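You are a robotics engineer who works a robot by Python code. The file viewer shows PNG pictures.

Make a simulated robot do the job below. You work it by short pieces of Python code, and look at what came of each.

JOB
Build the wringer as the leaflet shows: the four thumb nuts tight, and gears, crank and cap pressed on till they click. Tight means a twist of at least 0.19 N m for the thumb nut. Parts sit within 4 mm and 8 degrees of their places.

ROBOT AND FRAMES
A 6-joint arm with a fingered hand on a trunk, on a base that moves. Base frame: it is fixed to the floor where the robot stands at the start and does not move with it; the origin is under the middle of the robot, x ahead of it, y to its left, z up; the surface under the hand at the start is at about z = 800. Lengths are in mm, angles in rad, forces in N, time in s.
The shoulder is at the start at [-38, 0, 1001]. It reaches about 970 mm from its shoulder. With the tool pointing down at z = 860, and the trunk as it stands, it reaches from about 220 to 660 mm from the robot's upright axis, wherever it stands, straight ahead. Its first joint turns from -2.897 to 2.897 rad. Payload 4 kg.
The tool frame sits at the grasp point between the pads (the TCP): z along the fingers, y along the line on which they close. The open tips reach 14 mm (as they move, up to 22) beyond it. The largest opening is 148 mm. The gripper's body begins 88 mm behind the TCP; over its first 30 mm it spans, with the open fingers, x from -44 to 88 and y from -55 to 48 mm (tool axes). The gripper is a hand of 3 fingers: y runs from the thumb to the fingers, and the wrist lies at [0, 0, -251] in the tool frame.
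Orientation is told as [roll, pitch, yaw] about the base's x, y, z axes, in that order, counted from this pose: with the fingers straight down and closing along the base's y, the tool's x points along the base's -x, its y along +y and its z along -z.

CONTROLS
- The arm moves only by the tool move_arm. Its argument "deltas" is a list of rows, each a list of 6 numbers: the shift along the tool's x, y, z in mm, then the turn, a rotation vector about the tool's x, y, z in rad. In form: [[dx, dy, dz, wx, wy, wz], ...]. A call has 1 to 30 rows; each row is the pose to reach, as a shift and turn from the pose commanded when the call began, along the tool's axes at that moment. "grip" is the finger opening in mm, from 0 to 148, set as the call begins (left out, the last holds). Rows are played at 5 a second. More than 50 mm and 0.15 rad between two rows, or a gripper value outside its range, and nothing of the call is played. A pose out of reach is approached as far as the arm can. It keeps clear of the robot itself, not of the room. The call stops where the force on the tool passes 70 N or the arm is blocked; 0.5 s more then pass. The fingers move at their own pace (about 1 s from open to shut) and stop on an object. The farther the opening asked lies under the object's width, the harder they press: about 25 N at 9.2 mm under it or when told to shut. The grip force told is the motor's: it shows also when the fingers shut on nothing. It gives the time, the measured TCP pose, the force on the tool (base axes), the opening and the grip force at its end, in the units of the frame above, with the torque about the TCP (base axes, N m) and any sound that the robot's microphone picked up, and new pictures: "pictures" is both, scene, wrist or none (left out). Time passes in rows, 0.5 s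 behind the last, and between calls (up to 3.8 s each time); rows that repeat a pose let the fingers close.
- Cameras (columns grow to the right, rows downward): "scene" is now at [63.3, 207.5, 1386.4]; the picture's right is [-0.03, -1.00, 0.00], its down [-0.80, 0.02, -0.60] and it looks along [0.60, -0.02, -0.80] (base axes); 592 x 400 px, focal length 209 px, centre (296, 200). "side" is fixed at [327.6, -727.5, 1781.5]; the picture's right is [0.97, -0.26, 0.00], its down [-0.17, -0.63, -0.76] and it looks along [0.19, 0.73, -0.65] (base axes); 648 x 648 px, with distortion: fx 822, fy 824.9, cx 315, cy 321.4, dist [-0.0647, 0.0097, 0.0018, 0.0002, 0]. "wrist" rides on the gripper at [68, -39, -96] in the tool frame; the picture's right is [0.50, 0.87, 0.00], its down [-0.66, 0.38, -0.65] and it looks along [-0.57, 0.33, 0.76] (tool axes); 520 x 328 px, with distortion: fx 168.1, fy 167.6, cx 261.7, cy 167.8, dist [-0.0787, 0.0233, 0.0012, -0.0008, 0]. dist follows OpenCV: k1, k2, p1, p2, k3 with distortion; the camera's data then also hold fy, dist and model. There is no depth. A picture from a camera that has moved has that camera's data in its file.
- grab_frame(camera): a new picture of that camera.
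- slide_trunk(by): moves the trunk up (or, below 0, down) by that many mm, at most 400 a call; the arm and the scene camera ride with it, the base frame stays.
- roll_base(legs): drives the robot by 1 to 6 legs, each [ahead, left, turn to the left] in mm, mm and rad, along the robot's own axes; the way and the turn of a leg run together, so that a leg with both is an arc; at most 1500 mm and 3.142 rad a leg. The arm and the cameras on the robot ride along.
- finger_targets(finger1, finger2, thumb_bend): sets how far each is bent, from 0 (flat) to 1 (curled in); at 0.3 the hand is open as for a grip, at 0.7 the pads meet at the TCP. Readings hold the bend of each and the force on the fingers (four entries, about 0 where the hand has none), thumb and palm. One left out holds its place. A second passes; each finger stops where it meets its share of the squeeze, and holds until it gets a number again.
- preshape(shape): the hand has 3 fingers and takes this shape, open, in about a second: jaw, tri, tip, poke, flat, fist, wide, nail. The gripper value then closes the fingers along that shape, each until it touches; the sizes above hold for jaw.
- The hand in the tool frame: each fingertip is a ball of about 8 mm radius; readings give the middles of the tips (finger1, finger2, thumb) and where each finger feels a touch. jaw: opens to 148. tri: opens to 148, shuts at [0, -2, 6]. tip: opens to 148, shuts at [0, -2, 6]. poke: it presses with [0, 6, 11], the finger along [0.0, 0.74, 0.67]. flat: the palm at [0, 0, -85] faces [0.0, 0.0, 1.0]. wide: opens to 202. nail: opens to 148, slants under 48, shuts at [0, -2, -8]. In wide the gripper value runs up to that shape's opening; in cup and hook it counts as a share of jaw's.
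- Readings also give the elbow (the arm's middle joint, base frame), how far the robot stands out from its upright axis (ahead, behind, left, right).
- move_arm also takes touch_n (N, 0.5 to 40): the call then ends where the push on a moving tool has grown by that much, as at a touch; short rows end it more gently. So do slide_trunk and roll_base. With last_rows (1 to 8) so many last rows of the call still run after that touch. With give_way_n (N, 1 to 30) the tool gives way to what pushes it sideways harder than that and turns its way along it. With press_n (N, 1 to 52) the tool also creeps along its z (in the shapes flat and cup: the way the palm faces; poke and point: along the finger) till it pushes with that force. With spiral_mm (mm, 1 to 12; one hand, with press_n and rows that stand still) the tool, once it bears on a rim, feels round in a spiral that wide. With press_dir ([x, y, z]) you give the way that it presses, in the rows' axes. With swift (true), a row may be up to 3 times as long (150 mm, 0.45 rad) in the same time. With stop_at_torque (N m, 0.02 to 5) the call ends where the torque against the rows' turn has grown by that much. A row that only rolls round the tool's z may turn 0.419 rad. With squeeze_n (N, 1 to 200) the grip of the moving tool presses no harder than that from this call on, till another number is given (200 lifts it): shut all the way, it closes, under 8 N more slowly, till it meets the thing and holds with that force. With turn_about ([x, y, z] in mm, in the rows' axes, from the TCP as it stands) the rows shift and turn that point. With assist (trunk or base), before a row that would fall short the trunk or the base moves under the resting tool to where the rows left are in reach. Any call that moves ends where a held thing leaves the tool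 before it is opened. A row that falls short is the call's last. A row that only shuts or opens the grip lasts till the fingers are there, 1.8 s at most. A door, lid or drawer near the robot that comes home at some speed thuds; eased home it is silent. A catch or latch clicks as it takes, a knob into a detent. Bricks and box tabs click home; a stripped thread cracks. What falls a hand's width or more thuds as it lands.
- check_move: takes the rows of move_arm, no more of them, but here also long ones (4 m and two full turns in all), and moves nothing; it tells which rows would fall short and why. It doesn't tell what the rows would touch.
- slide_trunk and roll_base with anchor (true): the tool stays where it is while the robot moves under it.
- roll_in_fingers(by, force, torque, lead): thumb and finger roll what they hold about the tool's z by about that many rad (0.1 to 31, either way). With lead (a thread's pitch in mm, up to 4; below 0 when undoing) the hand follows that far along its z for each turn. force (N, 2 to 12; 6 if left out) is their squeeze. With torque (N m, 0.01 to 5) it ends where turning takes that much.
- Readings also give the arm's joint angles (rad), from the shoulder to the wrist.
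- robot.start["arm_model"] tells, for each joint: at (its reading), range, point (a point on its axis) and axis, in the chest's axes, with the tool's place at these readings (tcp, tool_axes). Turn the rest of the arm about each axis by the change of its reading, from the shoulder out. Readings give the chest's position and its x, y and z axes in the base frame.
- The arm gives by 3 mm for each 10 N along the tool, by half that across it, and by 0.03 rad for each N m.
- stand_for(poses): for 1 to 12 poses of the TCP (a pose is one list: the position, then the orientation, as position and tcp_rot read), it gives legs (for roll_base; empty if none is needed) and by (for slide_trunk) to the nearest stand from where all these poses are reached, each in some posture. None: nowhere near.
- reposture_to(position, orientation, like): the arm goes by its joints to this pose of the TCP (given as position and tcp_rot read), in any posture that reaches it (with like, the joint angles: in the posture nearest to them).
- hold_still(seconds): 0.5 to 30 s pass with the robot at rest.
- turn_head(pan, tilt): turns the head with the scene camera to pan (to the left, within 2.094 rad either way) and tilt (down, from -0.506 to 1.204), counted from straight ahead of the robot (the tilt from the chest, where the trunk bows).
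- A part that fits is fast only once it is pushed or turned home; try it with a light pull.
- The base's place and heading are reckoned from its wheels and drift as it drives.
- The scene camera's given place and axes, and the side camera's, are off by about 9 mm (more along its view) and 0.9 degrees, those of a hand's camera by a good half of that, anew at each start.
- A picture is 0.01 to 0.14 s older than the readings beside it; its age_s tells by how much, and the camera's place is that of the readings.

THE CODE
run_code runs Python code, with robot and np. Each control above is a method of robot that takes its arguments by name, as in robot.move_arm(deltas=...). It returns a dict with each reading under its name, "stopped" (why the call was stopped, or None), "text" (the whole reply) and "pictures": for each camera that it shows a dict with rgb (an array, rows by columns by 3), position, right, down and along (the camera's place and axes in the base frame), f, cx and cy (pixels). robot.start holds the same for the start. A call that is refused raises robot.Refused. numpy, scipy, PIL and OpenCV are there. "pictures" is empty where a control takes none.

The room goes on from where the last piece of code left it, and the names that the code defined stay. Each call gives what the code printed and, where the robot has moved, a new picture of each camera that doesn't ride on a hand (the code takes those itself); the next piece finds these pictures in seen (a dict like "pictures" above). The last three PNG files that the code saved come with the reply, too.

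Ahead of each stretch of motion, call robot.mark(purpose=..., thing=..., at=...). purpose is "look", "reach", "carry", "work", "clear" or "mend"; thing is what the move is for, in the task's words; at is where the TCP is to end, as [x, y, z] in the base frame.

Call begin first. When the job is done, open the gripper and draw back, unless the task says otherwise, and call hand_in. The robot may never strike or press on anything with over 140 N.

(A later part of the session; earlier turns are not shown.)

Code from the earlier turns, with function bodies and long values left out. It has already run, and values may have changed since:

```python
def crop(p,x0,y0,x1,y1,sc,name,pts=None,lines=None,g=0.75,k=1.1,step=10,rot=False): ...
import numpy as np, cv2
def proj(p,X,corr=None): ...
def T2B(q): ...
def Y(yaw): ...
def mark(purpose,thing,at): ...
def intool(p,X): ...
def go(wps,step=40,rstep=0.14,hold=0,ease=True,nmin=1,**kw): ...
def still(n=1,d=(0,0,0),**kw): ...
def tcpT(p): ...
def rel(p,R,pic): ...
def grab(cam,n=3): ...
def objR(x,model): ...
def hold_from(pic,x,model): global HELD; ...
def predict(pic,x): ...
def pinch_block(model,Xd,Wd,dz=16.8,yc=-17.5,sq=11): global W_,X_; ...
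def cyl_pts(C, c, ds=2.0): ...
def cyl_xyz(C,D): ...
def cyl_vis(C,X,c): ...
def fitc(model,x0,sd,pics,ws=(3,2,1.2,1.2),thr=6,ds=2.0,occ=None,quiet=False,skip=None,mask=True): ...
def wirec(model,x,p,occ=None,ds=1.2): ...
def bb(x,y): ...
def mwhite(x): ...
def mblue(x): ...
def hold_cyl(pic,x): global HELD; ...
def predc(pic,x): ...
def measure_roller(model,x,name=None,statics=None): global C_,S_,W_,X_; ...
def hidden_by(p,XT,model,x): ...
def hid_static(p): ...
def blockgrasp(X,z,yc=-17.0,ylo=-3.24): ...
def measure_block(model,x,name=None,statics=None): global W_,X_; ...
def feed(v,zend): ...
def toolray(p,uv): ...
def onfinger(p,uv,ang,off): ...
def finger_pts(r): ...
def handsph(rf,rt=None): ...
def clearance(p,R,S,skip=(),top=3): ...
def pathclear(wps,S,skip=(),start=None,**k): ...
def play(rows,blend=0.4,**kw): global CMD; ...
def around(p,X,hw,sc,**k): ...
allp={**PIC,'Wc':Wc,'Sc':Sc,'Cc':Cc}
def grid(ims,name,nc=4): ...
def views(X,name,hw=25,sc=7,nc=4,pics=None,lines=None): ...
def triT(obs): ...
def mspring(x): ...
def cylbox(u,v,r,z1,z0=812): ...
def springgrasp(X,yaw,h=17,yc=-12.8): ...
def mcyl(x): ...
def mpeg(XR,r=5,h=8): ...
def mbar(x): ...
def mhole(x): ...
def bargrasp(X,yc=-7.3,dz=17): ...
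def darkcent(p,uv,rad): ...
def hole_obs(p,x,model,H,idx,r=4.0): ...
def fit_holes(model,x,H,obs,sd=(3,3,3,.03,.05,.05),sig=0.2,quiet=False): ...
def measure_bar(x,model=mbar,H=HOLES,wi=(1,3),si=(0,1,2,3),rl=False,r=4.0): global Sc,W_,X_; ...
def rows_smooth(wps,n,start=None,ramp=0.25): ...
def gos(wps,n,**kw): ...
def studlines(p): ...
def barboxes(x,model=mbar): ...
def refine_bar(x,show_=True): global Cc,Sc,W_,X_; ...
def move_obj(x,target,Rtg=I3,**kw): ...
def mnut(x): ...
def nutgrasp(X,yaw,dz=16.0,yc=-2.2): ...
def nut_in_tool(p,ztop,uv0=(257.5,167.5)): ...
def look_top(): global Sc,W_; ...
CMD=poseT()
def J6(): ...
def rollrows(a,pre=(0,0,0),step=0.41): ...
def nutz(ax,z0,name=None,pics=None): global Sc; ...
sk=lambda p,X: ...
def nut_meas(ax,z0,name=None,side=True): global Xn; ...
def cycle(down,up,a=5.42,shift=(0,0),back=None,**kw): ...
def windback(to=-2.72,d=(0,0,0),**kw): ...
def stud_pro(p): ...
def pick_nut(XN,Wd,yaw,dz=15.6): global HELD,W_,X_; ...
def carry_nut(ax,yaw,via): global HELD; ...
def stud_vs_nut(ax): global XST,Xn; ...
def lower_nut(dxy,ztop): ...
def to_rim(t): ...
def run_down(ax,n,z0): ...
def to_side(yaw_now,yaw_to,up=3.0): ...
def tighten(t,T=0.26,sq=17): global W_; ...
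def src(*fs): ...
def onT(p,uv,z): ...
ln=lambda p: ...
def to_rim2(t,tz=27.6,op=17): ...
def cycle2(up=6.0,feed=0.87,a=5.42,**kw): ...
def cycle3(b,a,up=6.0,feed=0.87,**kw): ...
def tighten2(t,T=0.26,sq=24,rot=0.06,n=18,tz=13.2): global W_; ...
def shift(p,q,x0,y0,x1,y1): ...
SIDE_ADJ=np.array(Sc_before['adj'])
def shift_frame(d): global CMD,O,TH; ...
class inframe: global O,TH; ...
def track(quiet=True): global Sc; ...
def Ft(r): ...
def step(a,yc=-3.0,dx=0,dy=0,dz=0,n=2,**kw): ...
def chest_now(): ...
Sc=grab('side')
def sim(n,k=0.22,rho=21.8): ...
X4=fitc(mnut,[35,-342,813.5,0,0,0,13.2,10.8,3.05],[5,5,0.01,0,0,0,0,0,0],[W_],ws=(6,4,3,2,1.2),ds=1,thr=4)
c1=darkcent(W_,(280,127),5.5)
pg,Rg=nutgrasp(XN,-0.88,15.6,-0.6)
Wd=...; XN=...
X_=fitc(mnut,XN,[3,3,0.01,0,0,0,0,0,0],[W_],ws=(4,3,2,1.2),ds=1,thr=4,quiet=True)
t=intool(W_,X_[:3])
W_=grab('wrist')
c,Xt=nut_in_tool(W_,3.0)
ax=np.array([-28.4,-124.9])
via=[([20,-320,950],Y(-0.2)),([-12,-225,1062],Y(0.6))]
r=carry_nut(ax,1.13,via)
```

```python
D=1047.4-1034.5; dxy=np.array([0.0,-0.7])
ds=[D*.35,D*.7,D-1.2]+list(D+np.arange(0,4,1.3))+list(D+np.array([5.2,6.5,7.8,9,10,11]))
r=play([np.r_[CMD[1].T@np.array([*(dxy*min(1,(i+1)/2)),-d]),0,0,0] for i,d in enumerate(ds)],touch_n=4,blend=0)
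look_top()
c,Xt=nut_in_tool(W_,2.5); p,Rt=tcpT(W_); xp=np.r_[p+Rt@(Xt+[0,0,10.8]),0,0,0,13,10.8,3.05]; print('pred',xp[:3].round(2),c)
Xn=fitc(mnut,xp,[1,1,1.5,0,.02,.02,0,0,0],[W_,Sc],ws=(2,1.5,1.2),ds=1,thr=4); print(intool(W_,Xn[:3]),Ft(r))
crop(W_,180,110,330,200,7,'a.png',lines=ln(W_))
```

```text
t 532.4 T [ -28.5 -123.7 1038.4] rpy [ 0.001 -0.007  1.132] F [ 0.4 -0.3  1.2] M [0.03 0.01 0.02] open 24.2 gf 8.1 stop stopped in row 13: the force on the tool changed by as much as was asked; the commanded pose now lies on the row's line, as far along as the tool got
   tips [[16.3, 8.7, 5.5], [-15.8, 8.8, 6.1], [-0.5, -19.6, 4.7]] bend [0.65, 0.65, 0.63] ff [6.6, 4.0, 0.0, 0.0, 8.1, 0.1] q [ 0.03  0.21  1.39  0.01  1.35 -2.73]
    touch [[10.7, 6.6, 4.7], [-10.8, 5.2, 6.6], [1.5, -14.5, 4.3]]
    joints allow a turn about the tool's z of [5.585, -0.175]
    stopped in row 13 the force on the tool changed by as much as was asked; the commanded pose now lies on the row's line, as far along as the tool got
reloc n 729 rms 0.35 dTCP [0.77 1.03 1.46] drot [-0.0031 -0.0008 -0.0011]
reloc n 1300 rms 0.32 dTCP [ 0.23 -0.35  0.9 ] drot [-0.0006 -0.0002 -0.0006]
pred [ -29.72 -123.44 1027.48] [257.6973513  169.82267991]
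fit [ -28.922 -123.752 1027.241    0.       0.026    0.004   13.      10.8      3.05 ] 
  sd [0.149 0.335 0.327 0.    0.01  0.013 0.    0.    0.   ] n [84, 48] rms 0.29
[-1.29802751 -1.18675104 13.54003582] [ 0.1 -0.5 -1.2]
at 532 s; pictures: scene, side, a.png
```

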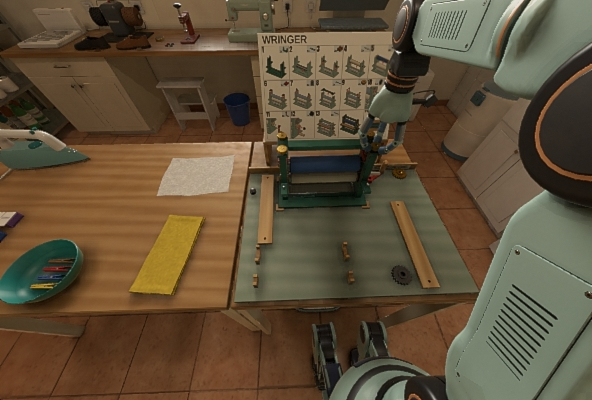

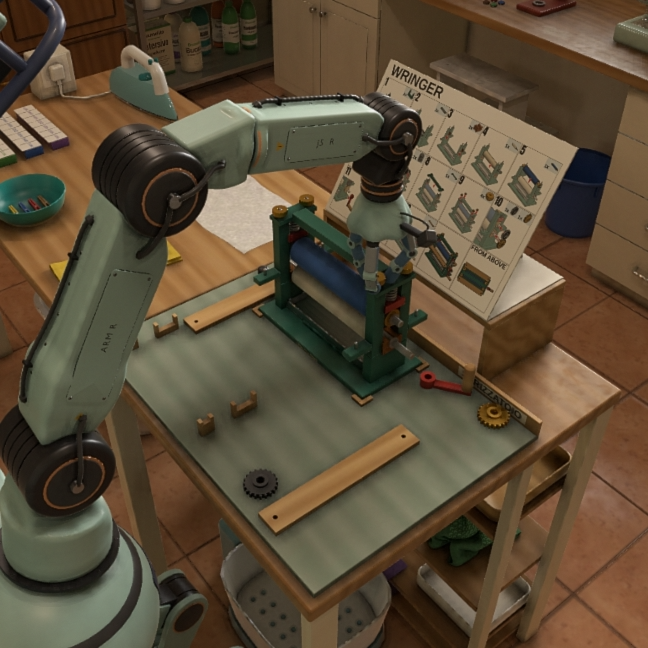

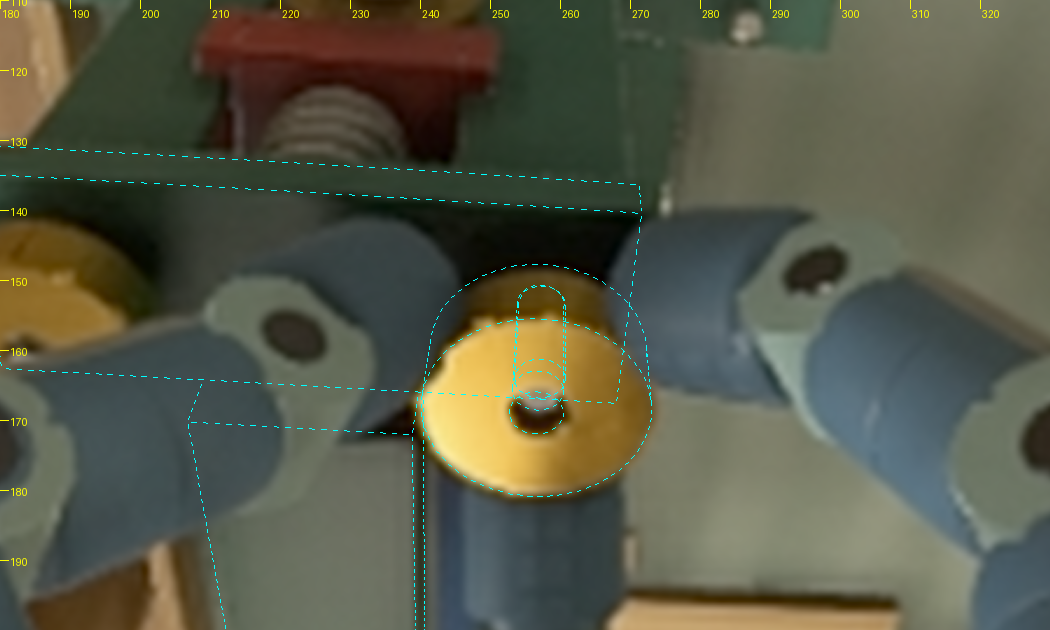

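```python
r=to_rim2(np.array([-0.8,-1.0,13.3]))
W_=grab('wrist'); ims=[stud_pro(W_)]
pre=[0,0,5.8]; a=min(5.42,2.72-J6())
r=play([[*pre,0,0,0]]*2+rollrows(a,pre,0.418),blend=0)
W_=grab('wrist'); ims.append(stud_pro(W_))
fz=r['contact_force'][2]
if not r['stopped'] and 2<fz<10:
    for i in range(3):
        r=cycle2()
        W_=grab('wrist'); ims.append(stud_pro(W_))
        if r['stopped'] or abs(r['moment'][2])>0.06 or r['contact_force'][2]>12 or r['grip_force']>3: break
grid(ims,'b.png',5)
t=nut_meas(ax,1023,'a.png',side=True)
```

```text
t 534.0 T [ -30.3 -124.4 1053. ] rpy [ 0.001 -0.007  1.132] F [-0.3  0.1  0.3] M [-0.02 -0.04  0.  ] open 30.4 gf 0.0 stop None
   tips [[20.6, 12.4, 6.2], [-20.9, 11.5, 5.3], [-0.4, -24.1, 5.8]] bend [0.62, 0.62, 0.62] ff [0.0, 0.0, 0.0, 0.0, 0.0, 0.1] q [ 0.03  0.21  1.35  0.01  1.38 -2.73]
    joints allow a turn about the tool's z of [5.585, -0.175]
t 535.5 T [ -30.2 -124.4 1052.7] rpy [ 0.001 -0.007  1.132] F [-0.2 -0.3  0.7] M [0.01 0.01 0.03] open 16.5 gf 0.1 stop None
   tips [[14.7, 7.7, 4.9], [-14.3, 7.5, 5.5], [0.4, -16.1, 6.3]] bend [0.66, 0.66, 0.66] ff [0.1, 0.0, 0.1, 0.1, 0.0, 0.0] q [ 0.03  0.21  1.35  0.01  1.38 -2.73]
    mean force [-0.02, 0.08, -0.03]
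    joints allow a turn about the tool's z of [5.585, -0.175]
t 538.9 T [ -29.6 -123.5 1050.5] rpy [-0.003  0.002  1.999] F [-0.1 -0.4  6.5] M [-0.01 -0.03  0.01] open 17.9 gf 2.9 stop None
   tips [[13.6, 5.4, 4.7], [-13.1, 7.5, 4.3], [0.3, -13.6, 4.9]] bend [0.67, 0.67, 0.65] ff [4.0, 4.7, 0.1, 0.0, 3.7, 0.0] q [0.02 0.21 1.36 0.   1.37 2.69]
    touch [[11.2, 5.4, 12.2], [-10.8, 5.1, 12.3], [0.2, -13.4, 11.9]]
    joints allow a turn about the tool's z of [0.175, -5.585]
t 539.9 T [ -29.5 -124.2 1052.4] rpy [-0.001  0.002  1.999] F [-0.8 -0.1  1. ] M [-0.   -0.01 -0.03] open 17.0 gf 0.0 stop stopped in row 3: the held thing left the tool; the commanded pose is now the measured one
   tips [[13.4, 7.7, 6.3], [-14.0, 7.9, 5.8], [0.6, -16.2, 6.2]] bend [0.66, 0.66, 0.65] ff [0.0, 0.1, 0.0, 0.0, 0.0, 0.0] q [0.02 0.21 1.35 0.   1.38 2.69]
    joints allow a turn about the tool's z of [0.175, -5.585]
    stopped in row 3 the held thing left the tool; the commanded pose is now the measured one
reloc n 986 rms 0.38 dTCP [0.57 1.15 0.29] drot [-0.0018  0.0033 -0.0009]
reloc n 1278 rms 0.32 dTCP [ 0.32 -0.27  0.69] drot [-0.0002 -0.0002 -0.0006]
nut [ -27.58 -125.13 1026.02] in tool [ 2.31 -1.6  27.81]
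at 540 s; pictures: scene, side, b.png, a.png
```

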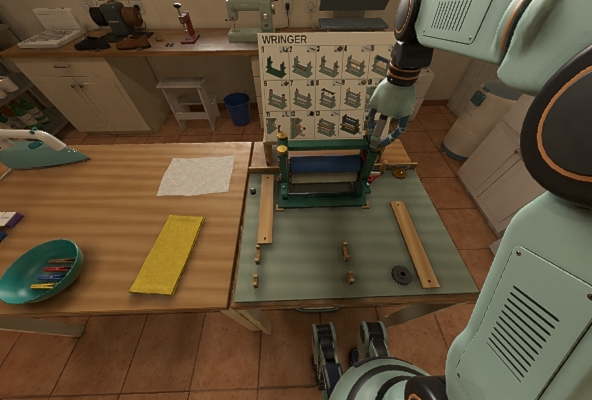

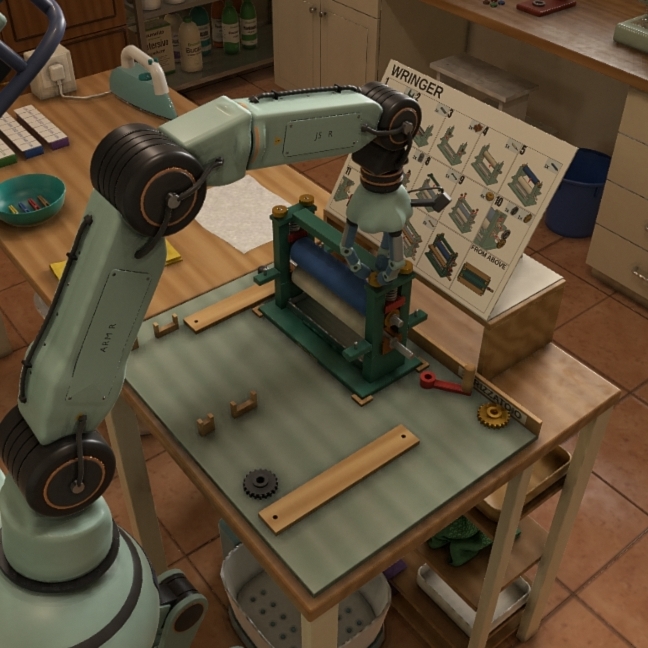

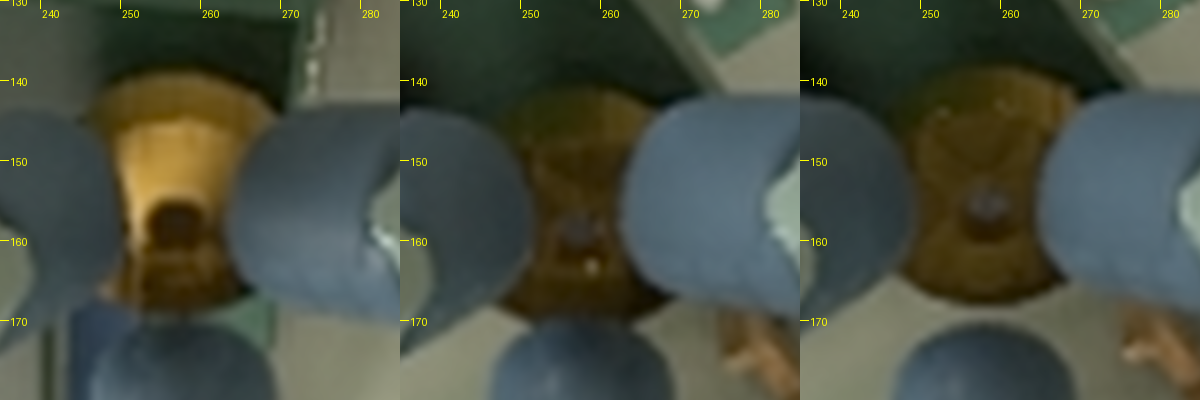

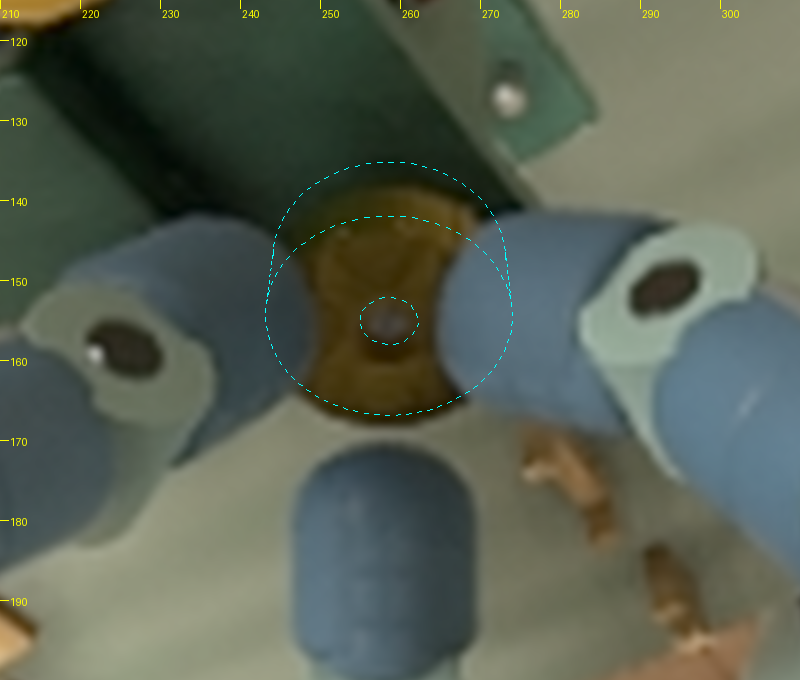

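```python
def cycle4(down,b=5.42,a=5.42,sh=(0,0),**kw):
    n=int(np.ceil(b/0.418)); m=int(np.ceil(a/0.418)); pd=[*sh,down]
    rows=[[sh[0],sh[1],0,0,0,-b*(i+1)/n] for i in range(n)]+[[*pd,0,0,-b]]*2+[[*pd,0,0,-b+a*(i+1)/m] for i in range(m)]
    return play(rows,blend=0,**kw)
ims=[stud_pro(W_)]
r=cycle4(5.8); W_=grab('wrist'); ims.append(stud_pro(W_))
for i in range(2):
    if r['stopped'] or abs(r['moment'][2])>0.06 or r['contact_force'][2]>9 or r['contact_force'][2]<2 or r['grip_force']>1: break
    r=cycle2()
    W_=grab('wrist'); ims.append(stud_pro(W_))
grid(ims,'b.png',5)
t=nut_meas(ax,1024,'a.png',side=True)
```

```text
t 546.0 T [ -28.6 -124.1 1048.7] rpy [-0.002  0.003  2.004] F [1.  0.1 3.8] M [ 0.06 -0.02  0.03] open 16.5 gf 0.1 stop None
   tips [[14.8, 8.3, 5.8], [-14.7, 8.5, 5.9], [0.1, -17.3, 6.5]] bend [0.65, 0.65, 0.66] ff [1.5, 1.2, 0.0, 0.0, 2.5, 0.0] q [0.02 0.21 1.36 0.   1.37 2.69]
    touch [[10.8, 7.3, 12.2], [-11.1, 6.3, 10.9], [1.3, -13.2, 10.3]]
    joints allow a turn about the tool's z of [0.175, -5.585]
t 552.5 T [ -29.4 -125.2 1048.5] rpy [-0.001  0.004  2.009] F [ 0.2 -0.3  3.6] M [-0.03  0.02  0.  ] open 17.5 gf 0.0 stop None
   tips [[14.8, 8.3, 5.8], [-14.3, 7.0, 6.2], [0.1, -17.3, 6.5]] bend [0.65, 0.66, 0.65] ff [1.3, 2.1, 0.0, 0.0, 1.8, 0.0] q [0.02 0.21 1.36 0.   1.37 2.68]
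    touch [[10.7, 7.0, 12.1], [-11.3, 4.2, 10.9], [-0.3, -13.8, 11.0]]
    joints allow a turn about the tool's z of [0.175, -5.585]
t 558.9 T [ -29.5 -124.4 1047.1] rpy [-0.003  0.002  2.011] F [1.2 0.3 6. ] M [ 0.01 -0.   -0.02] open 17.5 gf 0.1 stop None
   tips [[14.8, 8.3, 5.8], [-15.4, 6.5, 6.3], [0.1, -17.3, 6.5]] bend [0.65, 0.66, 0.65] ff [2.5, 2.1, 0.1, 0.1, 1.9, 0.0] q [0.02 0.21 1.36 0.   1.37 2.68]
    touch [[10.9, 7.6, 11.0], [-10.8, 6.3, 11.1], [1.2, -12.9, 10.2]]
    joints allow a turn about the tool's z of [0.175, -5.585]
reloc n 966 rms 0.53 dTCP [1.3  0.46 1.3 ] drot [-0.0001 -0.0003  0.0221]
reloc n 1271 rms 0.31 dTCP [ 0.46 -0.19  0.52] drot [-0.0001 -0.0003 -0.0006]
nut [ -28.42 -124.35 1024.13] in tool [-1.1  -0.93 24.29]
at 559 s; pictures: scene, side, b.png, a.png
```

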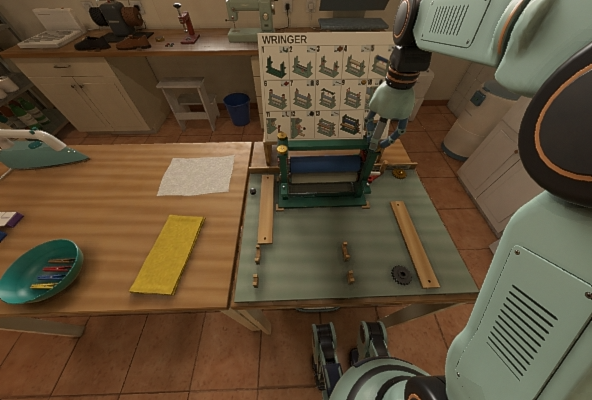

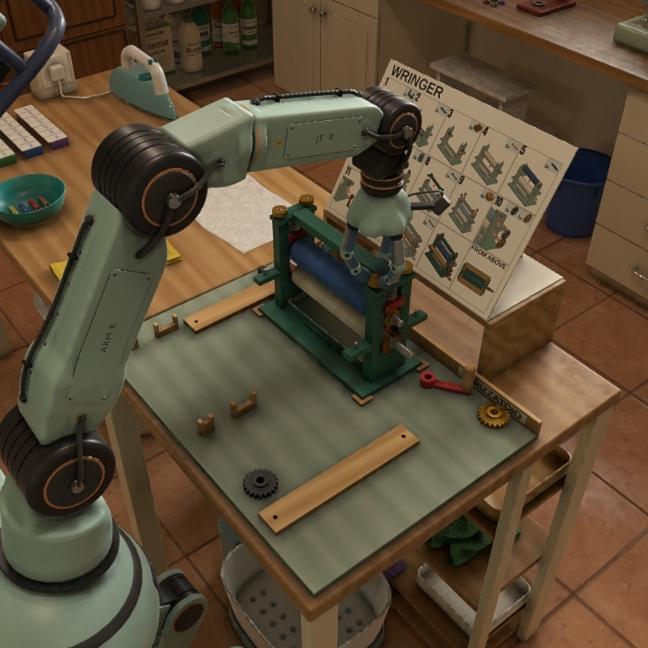

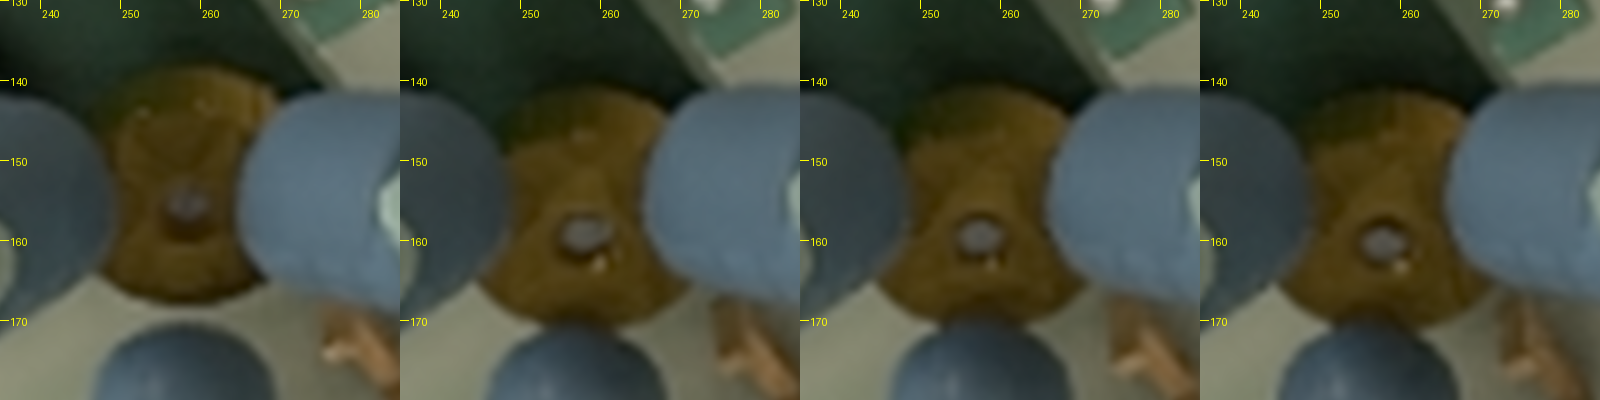

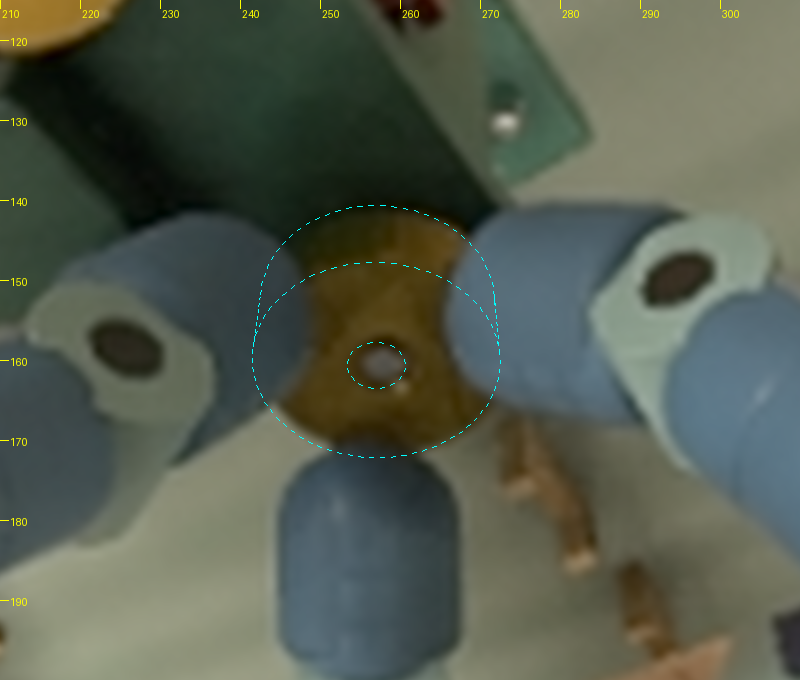

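```python
ims=[stud_pro(W_)]
r=cycle2(feed=0.6); W_=grab('wrist'); ims.append(stud_pro(W_))
grid(ims,'b.png',5)
t=nut_meas(ax,1023,'a.png',side=True)
c=proj(Sc,T2B(Xn[:3])[None])[0]
crop(Sc,c[0]-25,c[1]-30,c[0]+45,c[1]+20,13,'c.png',lines=wirec(mnut,Xn,Sc))
```

```text
t 565.6 T [ -30.6 -125.3 1047.4] rpy [0.    0.001 2.007] F [ 0.8 -0.7  3.4] M [0.   0.01 0.01] open 16.7 gf 0.0 stop None
   tips [[14.8, 8.3, 5.8], [-13.8, 7.4, 6.2], [0.1, -17.3, 6.5]] bend [0.65, 0.66, 0.66] ff [1.4, 1.1, 0.1, 0.0, 1.8, 0.1] q [0.02 0.21 1.37 0.   1.37 2.68]
    touch [[10.7, 5.9, 11.4], [-11.5, 5.1, 12.2], [0.5, -14.3, 11.9]]
    joints allow a turn about the tool's z of [0.175, -5.585]
reloc n 1009 rms 0.43 dTCP [1.12 0.02 1.44] drot [0.0015 0.0058 0.002 ]
reloc n 1260 rms 0.32 dTCP [ 0.46 -0.34  0.76] drot [-0.0003 -0.0004 -0.0004]
nut [ -28.34 -125.04 1023.56] in tool [-0.73 -1.98 24.2 ]
at 566 s; pictures: scene, side, b.png, a.png, c.png
```

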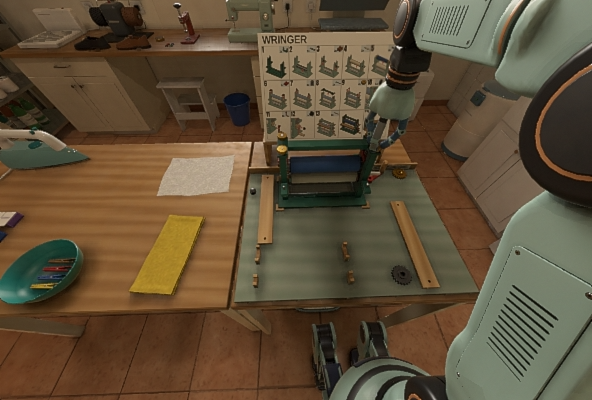

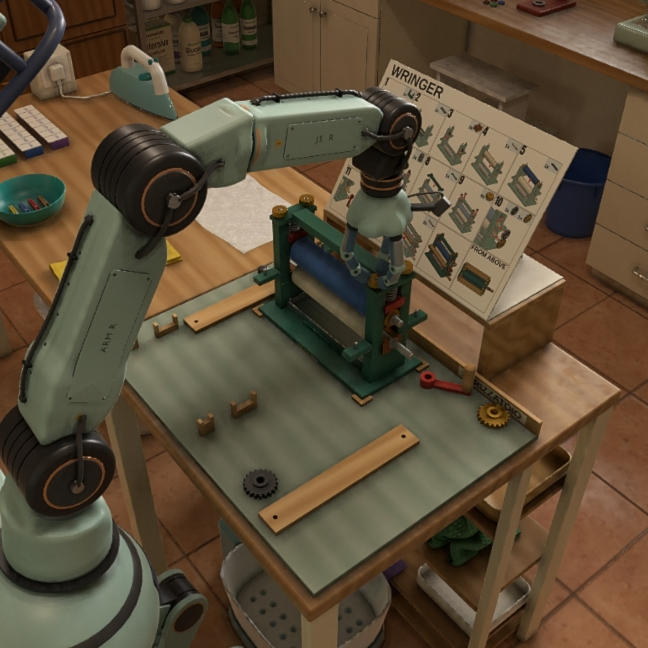

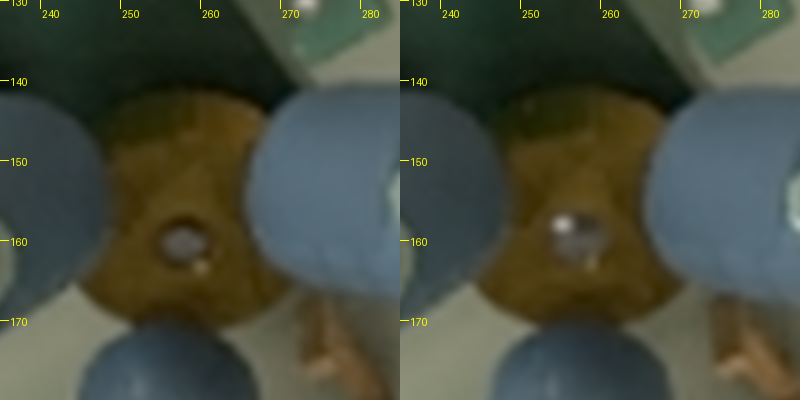

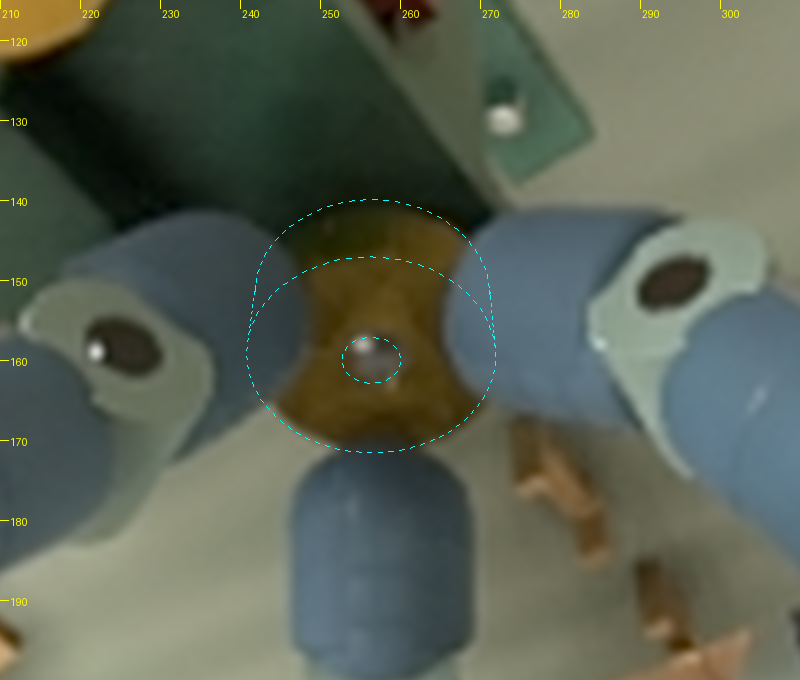

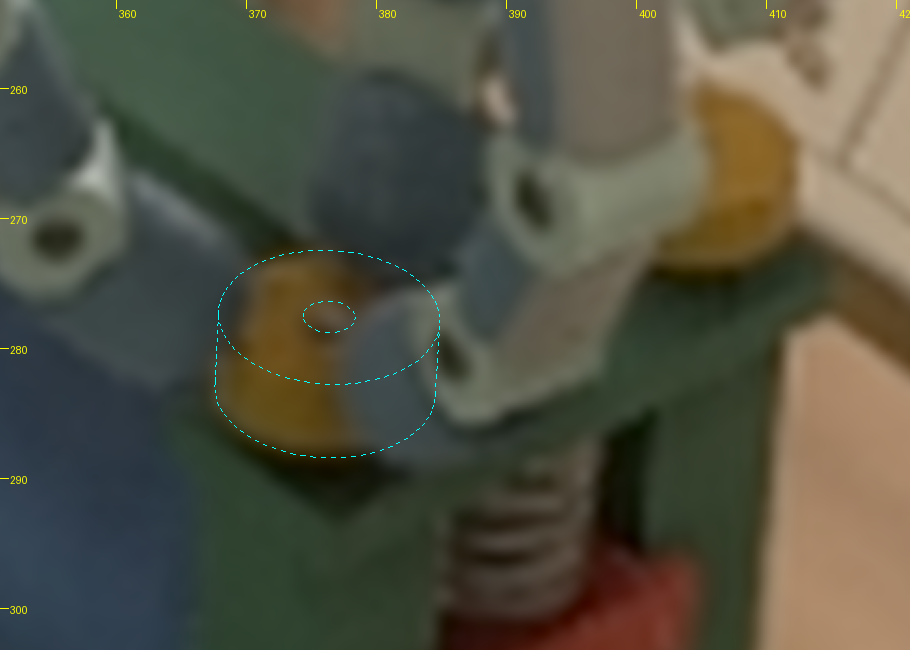

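```python
r=cycle3(5.42,3.58,feed=0.6); W_=grab('wrist'); ims.append(stud_pro(W_))
grid(ims,'b.png',5)
t=nut_meas(ax,1022.5,'a.png',side=True)
```

```text
t 571.3 T [ -31.1 -125.1 1045.7] rpy [ 0.001  0.004 -2.431] F [2.1 0.3 4.8] M [ 0.03 -0.03  0.08] open 17.6 gf 0.1 stop None
   tips [[15.4, 6.9, 5.5], [-15.6, 7.8, 5.8], [0.3, -16.1, 5.9]] bend [0.65, 0.65, 0.65] ff [2.4, 2.5, 0.0, 0.1, 1.2, 0.0] q [0.02 0.21 1.37 0.   1.36 0.84]
    touch [[11.4, 6.4, 11.1], [-12.3, 5.3, 10.6], [0.0, -12.3, 10.8]]
    joints allow a turn about the tool's z of [2.094, -3.84]
reloc n 322 rms 0.36 dTCP [ 0.34  0.77 -0.41] drot [0.0019 0.0035 0.0091]
reloc n 1262 rms 0.33 dTCP [ 0.43 -0.33  0.74] drot [-0.0003 -0.0005 -0.0004]
nut [ -27.96 -124.63 1022.68] in tool [ 0.29  0.2  22.97]
at 571 s; pictures: scene, side, b.png, a.png
```

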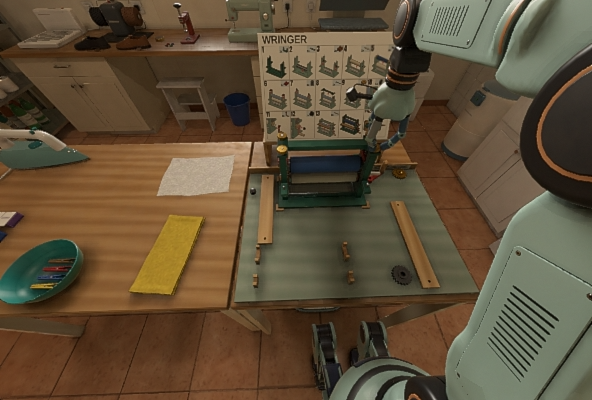

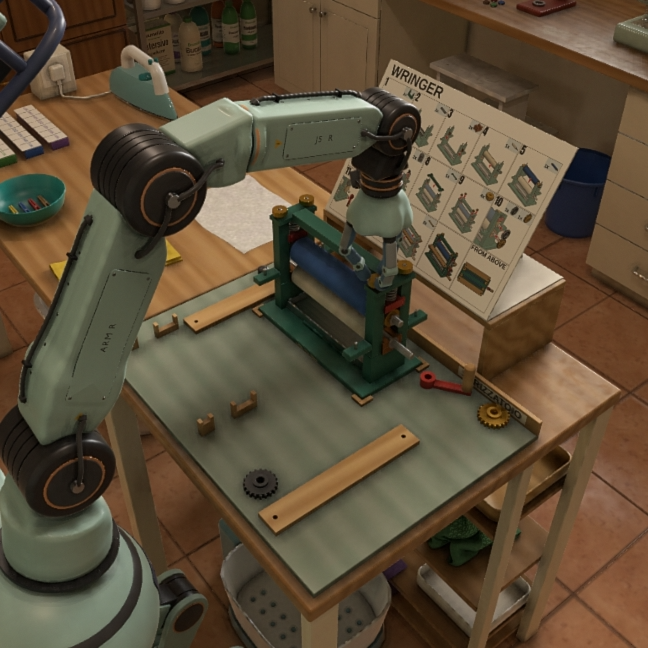

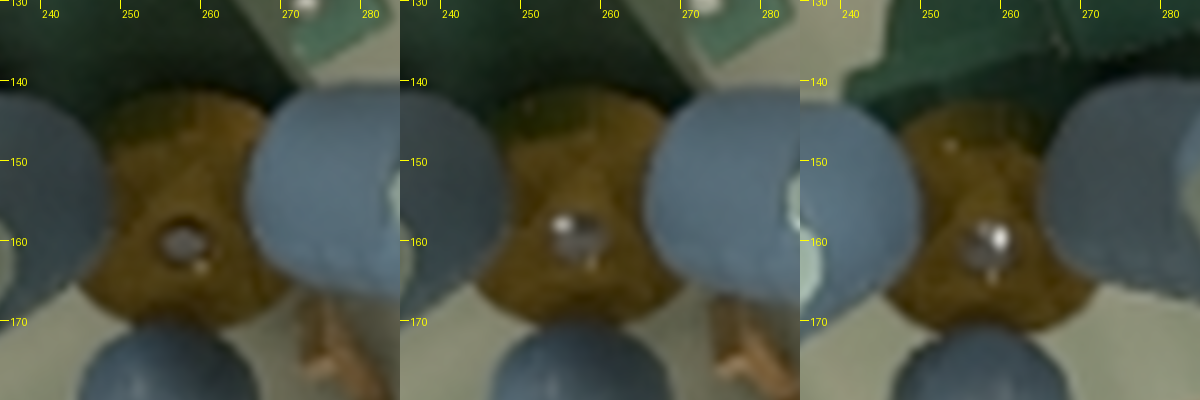

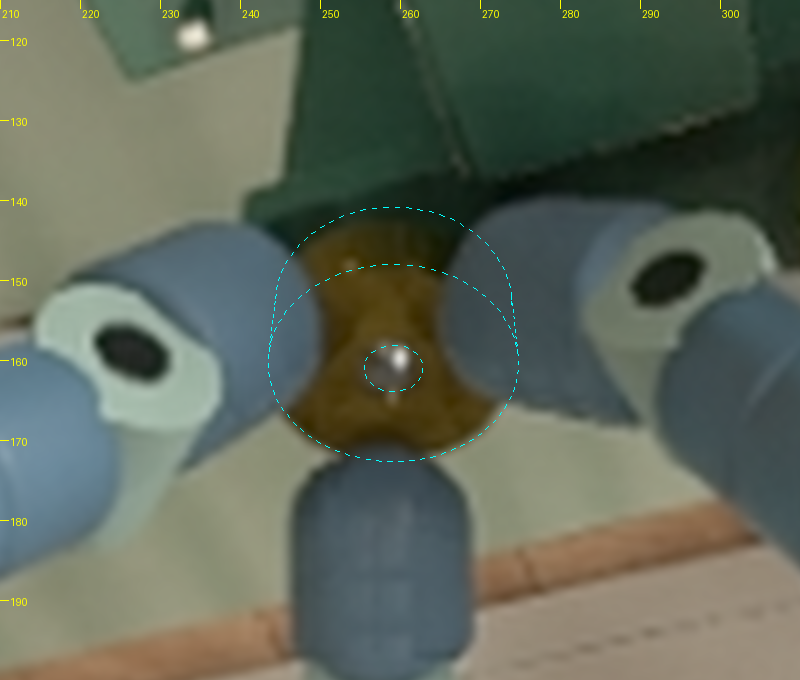

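```python
mark('work','thumb nut',[-28.4,-124.8,1036])
r=play([[0,0,-2.5,0,0,0],[0.4,0.3,-1,0,0,0],[0.6,0.5,3,0,0,0],[0.6,0.5,6.8,0,0,0]],grip=33,blend=0)
W_=grab('wrist'); ims=[crop(W_,205,120,315,210,4,None)]
c=darkcent(W_,(258,168),5.2); print(c)
r=play([[0,0,0,0,0,0]]*2,grip=4,squeeze_n=24,blend=0); print(Ft(r))
W_=grab('wrist'); ims.append(crop(W_,205,120,315,210,4,None))
if min(r['finger forces'][i] for i in(0,1,4))>9 and np.hypot(*r['contact_force'][:2])<5:
  for a_ in (0.2,0.1,0.1,0.1):
    r=step(a_,n=int(round(a_/0.05))); W_=grab('wrist',1); ims.append(crop(W_,205,120,315,210,4,None))
    lag=r['fingertips'][0][1]*0.866-r['fingertips'][0][0]*0.5
    if r['moment'][2]>0.245 or np.hypot(*r['contact_force'][:2])>9 or lag<-3: break
grid(ims,'a.png',3)
```

```text
t 572.3 T [ -29.3 -124.7 1038.2] rpy [ 0.003  0.007 -2.439] F [ 0.2 -0.6  0.1] M [-0.02 -0.01 -0.02] open 33.5 gf 0.1 stop None
   tips [[22.2, 11.2, 6.2], [-20.5, 12.0, 5.6], [-0.1, -24.1, 6.1]] bend [0.61, 0.61, 0.61] ff [0.0, 0.1, 0.0, 0.0, 0.0, 0.0] q [0.02 0.21 1.39 0.01 1.34 0.84]
    joints allow a turn about the tool's z of [2.094, -3.84]
[260.55697082 167.870563  ]
t 573.5 T [ -28.8 -124.  1037. ] rpy [ 0.003  0.007 -2.437] F [ 0.2  0.3 -0.1] M [-0.04  0.03  0.03] open 21.1 gf 17.0 stop None
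   tips [[14.8, 8.4, 4.7], [-14.7, 10.0, 5.2], [0.1, -17.3, 5.5]] bend [0.65, 0.65, 0.64] ff [14.7, 15.3, 0.1, 0.0, 15.3, 0.0] q [0.02 0.21 1.39 0.01 1.34 0.84]
    mean force [-0.28, -0.26, 0.25]
    touch [[9.1, 6.6, 5.1], [-10.9, 7.3, 5.2], [0.4, -11.5, 6.4]]
    joints allow a turn about the tool's z of [2.094, -3.84]
[ 0.4 -0.1  0.1]
t 575.0 T [ -29.  -124.1 1037. ] rpy [-0.     0.004 -2.636] F [-0.2  0.1 -0.9] M [-0.03 -0.01  0.12] open 21.0 gf 24.1 stop None
   tips [[14.8, 8.4, 4.7], [-14.7, 10.0, 5.2], [0.4, -16.4, 4.7]] bend [0.65, 0.65, 0.64] ff [21.4, 21.6, 0.0, 0.1, 23.0, 0.1] q [0.02 0.21 1.39 0.01 1.34 1.04]
    touch [[11.3, 5.2, 5.5], [-10.9, 7.0, 4.4], [1.4, -11.8, 5.3]]
    joints allow a turn about the tool's z of [1.92, -4.014]
   F tool [-0.1 -0.2  0.9] Mz 0.12
t 575.8 T [ -29.2 -123.9 1037. ] rpy [-0.001  0.003 -2.734] F [ 1.8 -0.3  0.4] M [-0.03  0.05  0.15] open 21.0 gf 24.4 stop None
   tips [[14.8, 8.4, 4.7], [-14.7, 10.0, 5.2], [0.4, -16.4, 4.7]] bend [0.65, 0.65, 0.64] ff [23.2, 21.6, 0.0, 0.1, 22.9, 0.0] q [0.02 0.21 1.39 0.01 1.34 1.14]
    touch [[10.8, 6.1, 4.7], [-12.2, 7.6, 4.7], [0.4, -11.7, 4.5]]
    joints allow a turn about the tool's z of [1.745, -4.014]
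   F tool [ 1.5  1.  -0.4] Mz 0.15
t 576.5 T [ -29.2 -123.9 1037. ] rpy [ 0.     0.003 -2.834] F [ 3.5 -1.2 -0.7] M [ 0.   -0.04  0.19] open 21.0 gf 24.6 stop None
   tips [[14.8, 8.4, 4.7], [-14.7, 10.0, 5.2], [0.4, -16.4, 4.7]] bend [0.65, 0.65, 0.64] ff [23.4, 21.7, 0.1, 0.0, 22.9, 0.1] q [0.02 0.21 1.39 0.01 1.34 1.24]
    touch [[10.9, 6.4, 5.0], [-11.3, 7.0, 5.2], [1.1, -12.7, 5.1]]
    joints allow a turn about the tool's z of [1.745, -4.189]
   F tool [3.  2.2 0.7] Mz 0.19
t 577.2 T [ -29.1 -124.  1037. ] rpy [-0.001  0.004 -2.929] F [ 2.6 -1.  -0.4] M [-0.01  0.02  0.26] open 21.0 gf 23.7 stop None
   tips [[15.9, 7.6, 4.6], [-14.7, 10.0, 5.2], [0.4, -16.4, 4.7]] bend [0.65, 0.65, 0.64] ff [24.5, 22.0, 0.0, 0.0, 23.6, 0.0] q [0.02 0.21 1.39 0.01 1.34 1.34]
    touch [[10.3, 5.6, 5.4], [-10.7, 7.0, 5.3], [1.4, -12.2, 5.6]]
    joints allow a turn about the tool's z of [1.571, -4.363]
   F tool [2.3 1.5 0.4] Mz 0.26
at 577 s; pictures: scene, side, a.png
```

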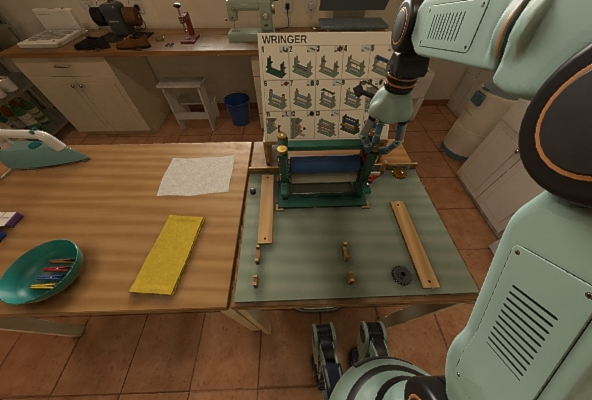

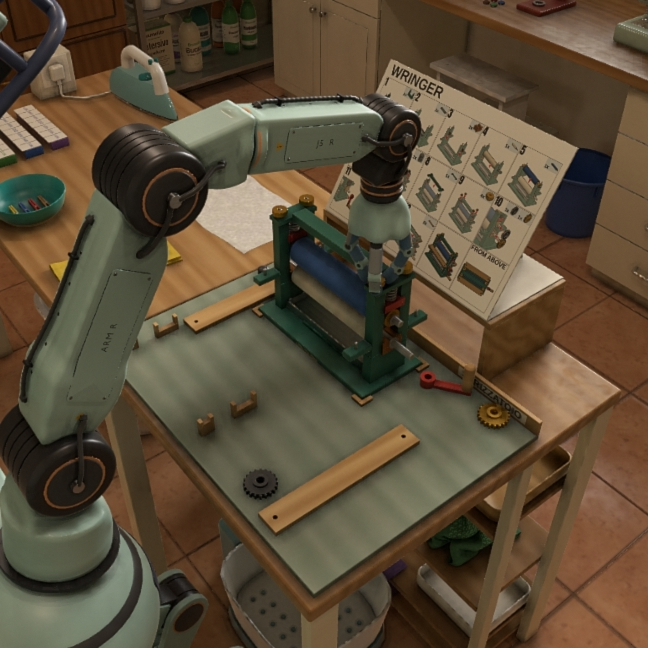

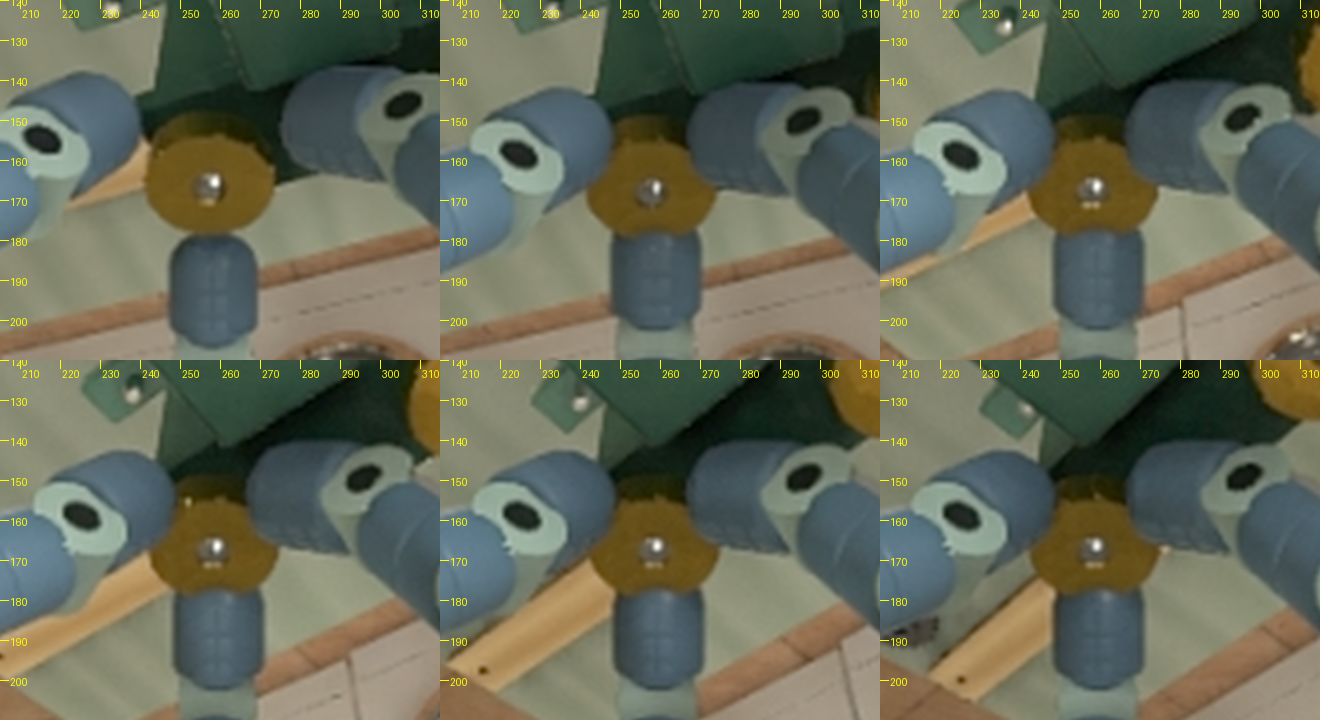

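```python
Sc=grab('side',5); Sc['adj']=SIDE_ADJ.copy(); S_=grab('scene',3)
crop(Sc,0,440,420,648,3.5,'a.png',step=20)
crop(S_,230,280,480,400,5,'b.png')
crop(Sc,325,140,540,320,6,'c.png')
for nm,p,uv,z in[('wheel1',S_,(325,325),150),('wheel2',S_,(372,323),150),('wheel1',S_,(325,325),250),('wheel2',S_,(372,323),250),('side wheel',Sc,(205,595),150),('side wheel',Sc,(205,595),250),('leg top',Sc,(320,615),740)]:
    print(nm,z,onT(p,uv,z).round())
print(robot.start['stands out'])
```

```text
wheel1 150 [-347.  -48.  150.]
wheel2 150 [-347. -291.  150.]
wheel1 250 [-357.  -36.  250.]
wheel2 250 [-357. -260.  250.]
side wheel 150 [-297.   86.  150.]
side wheel 250 [-323.   28.  250.]
leg top 740 [-339. -378.  740.]
[384.0, 316.0, 337.0, 260.0]
at 577 s; pictures: a.png, b.png, c.png
```

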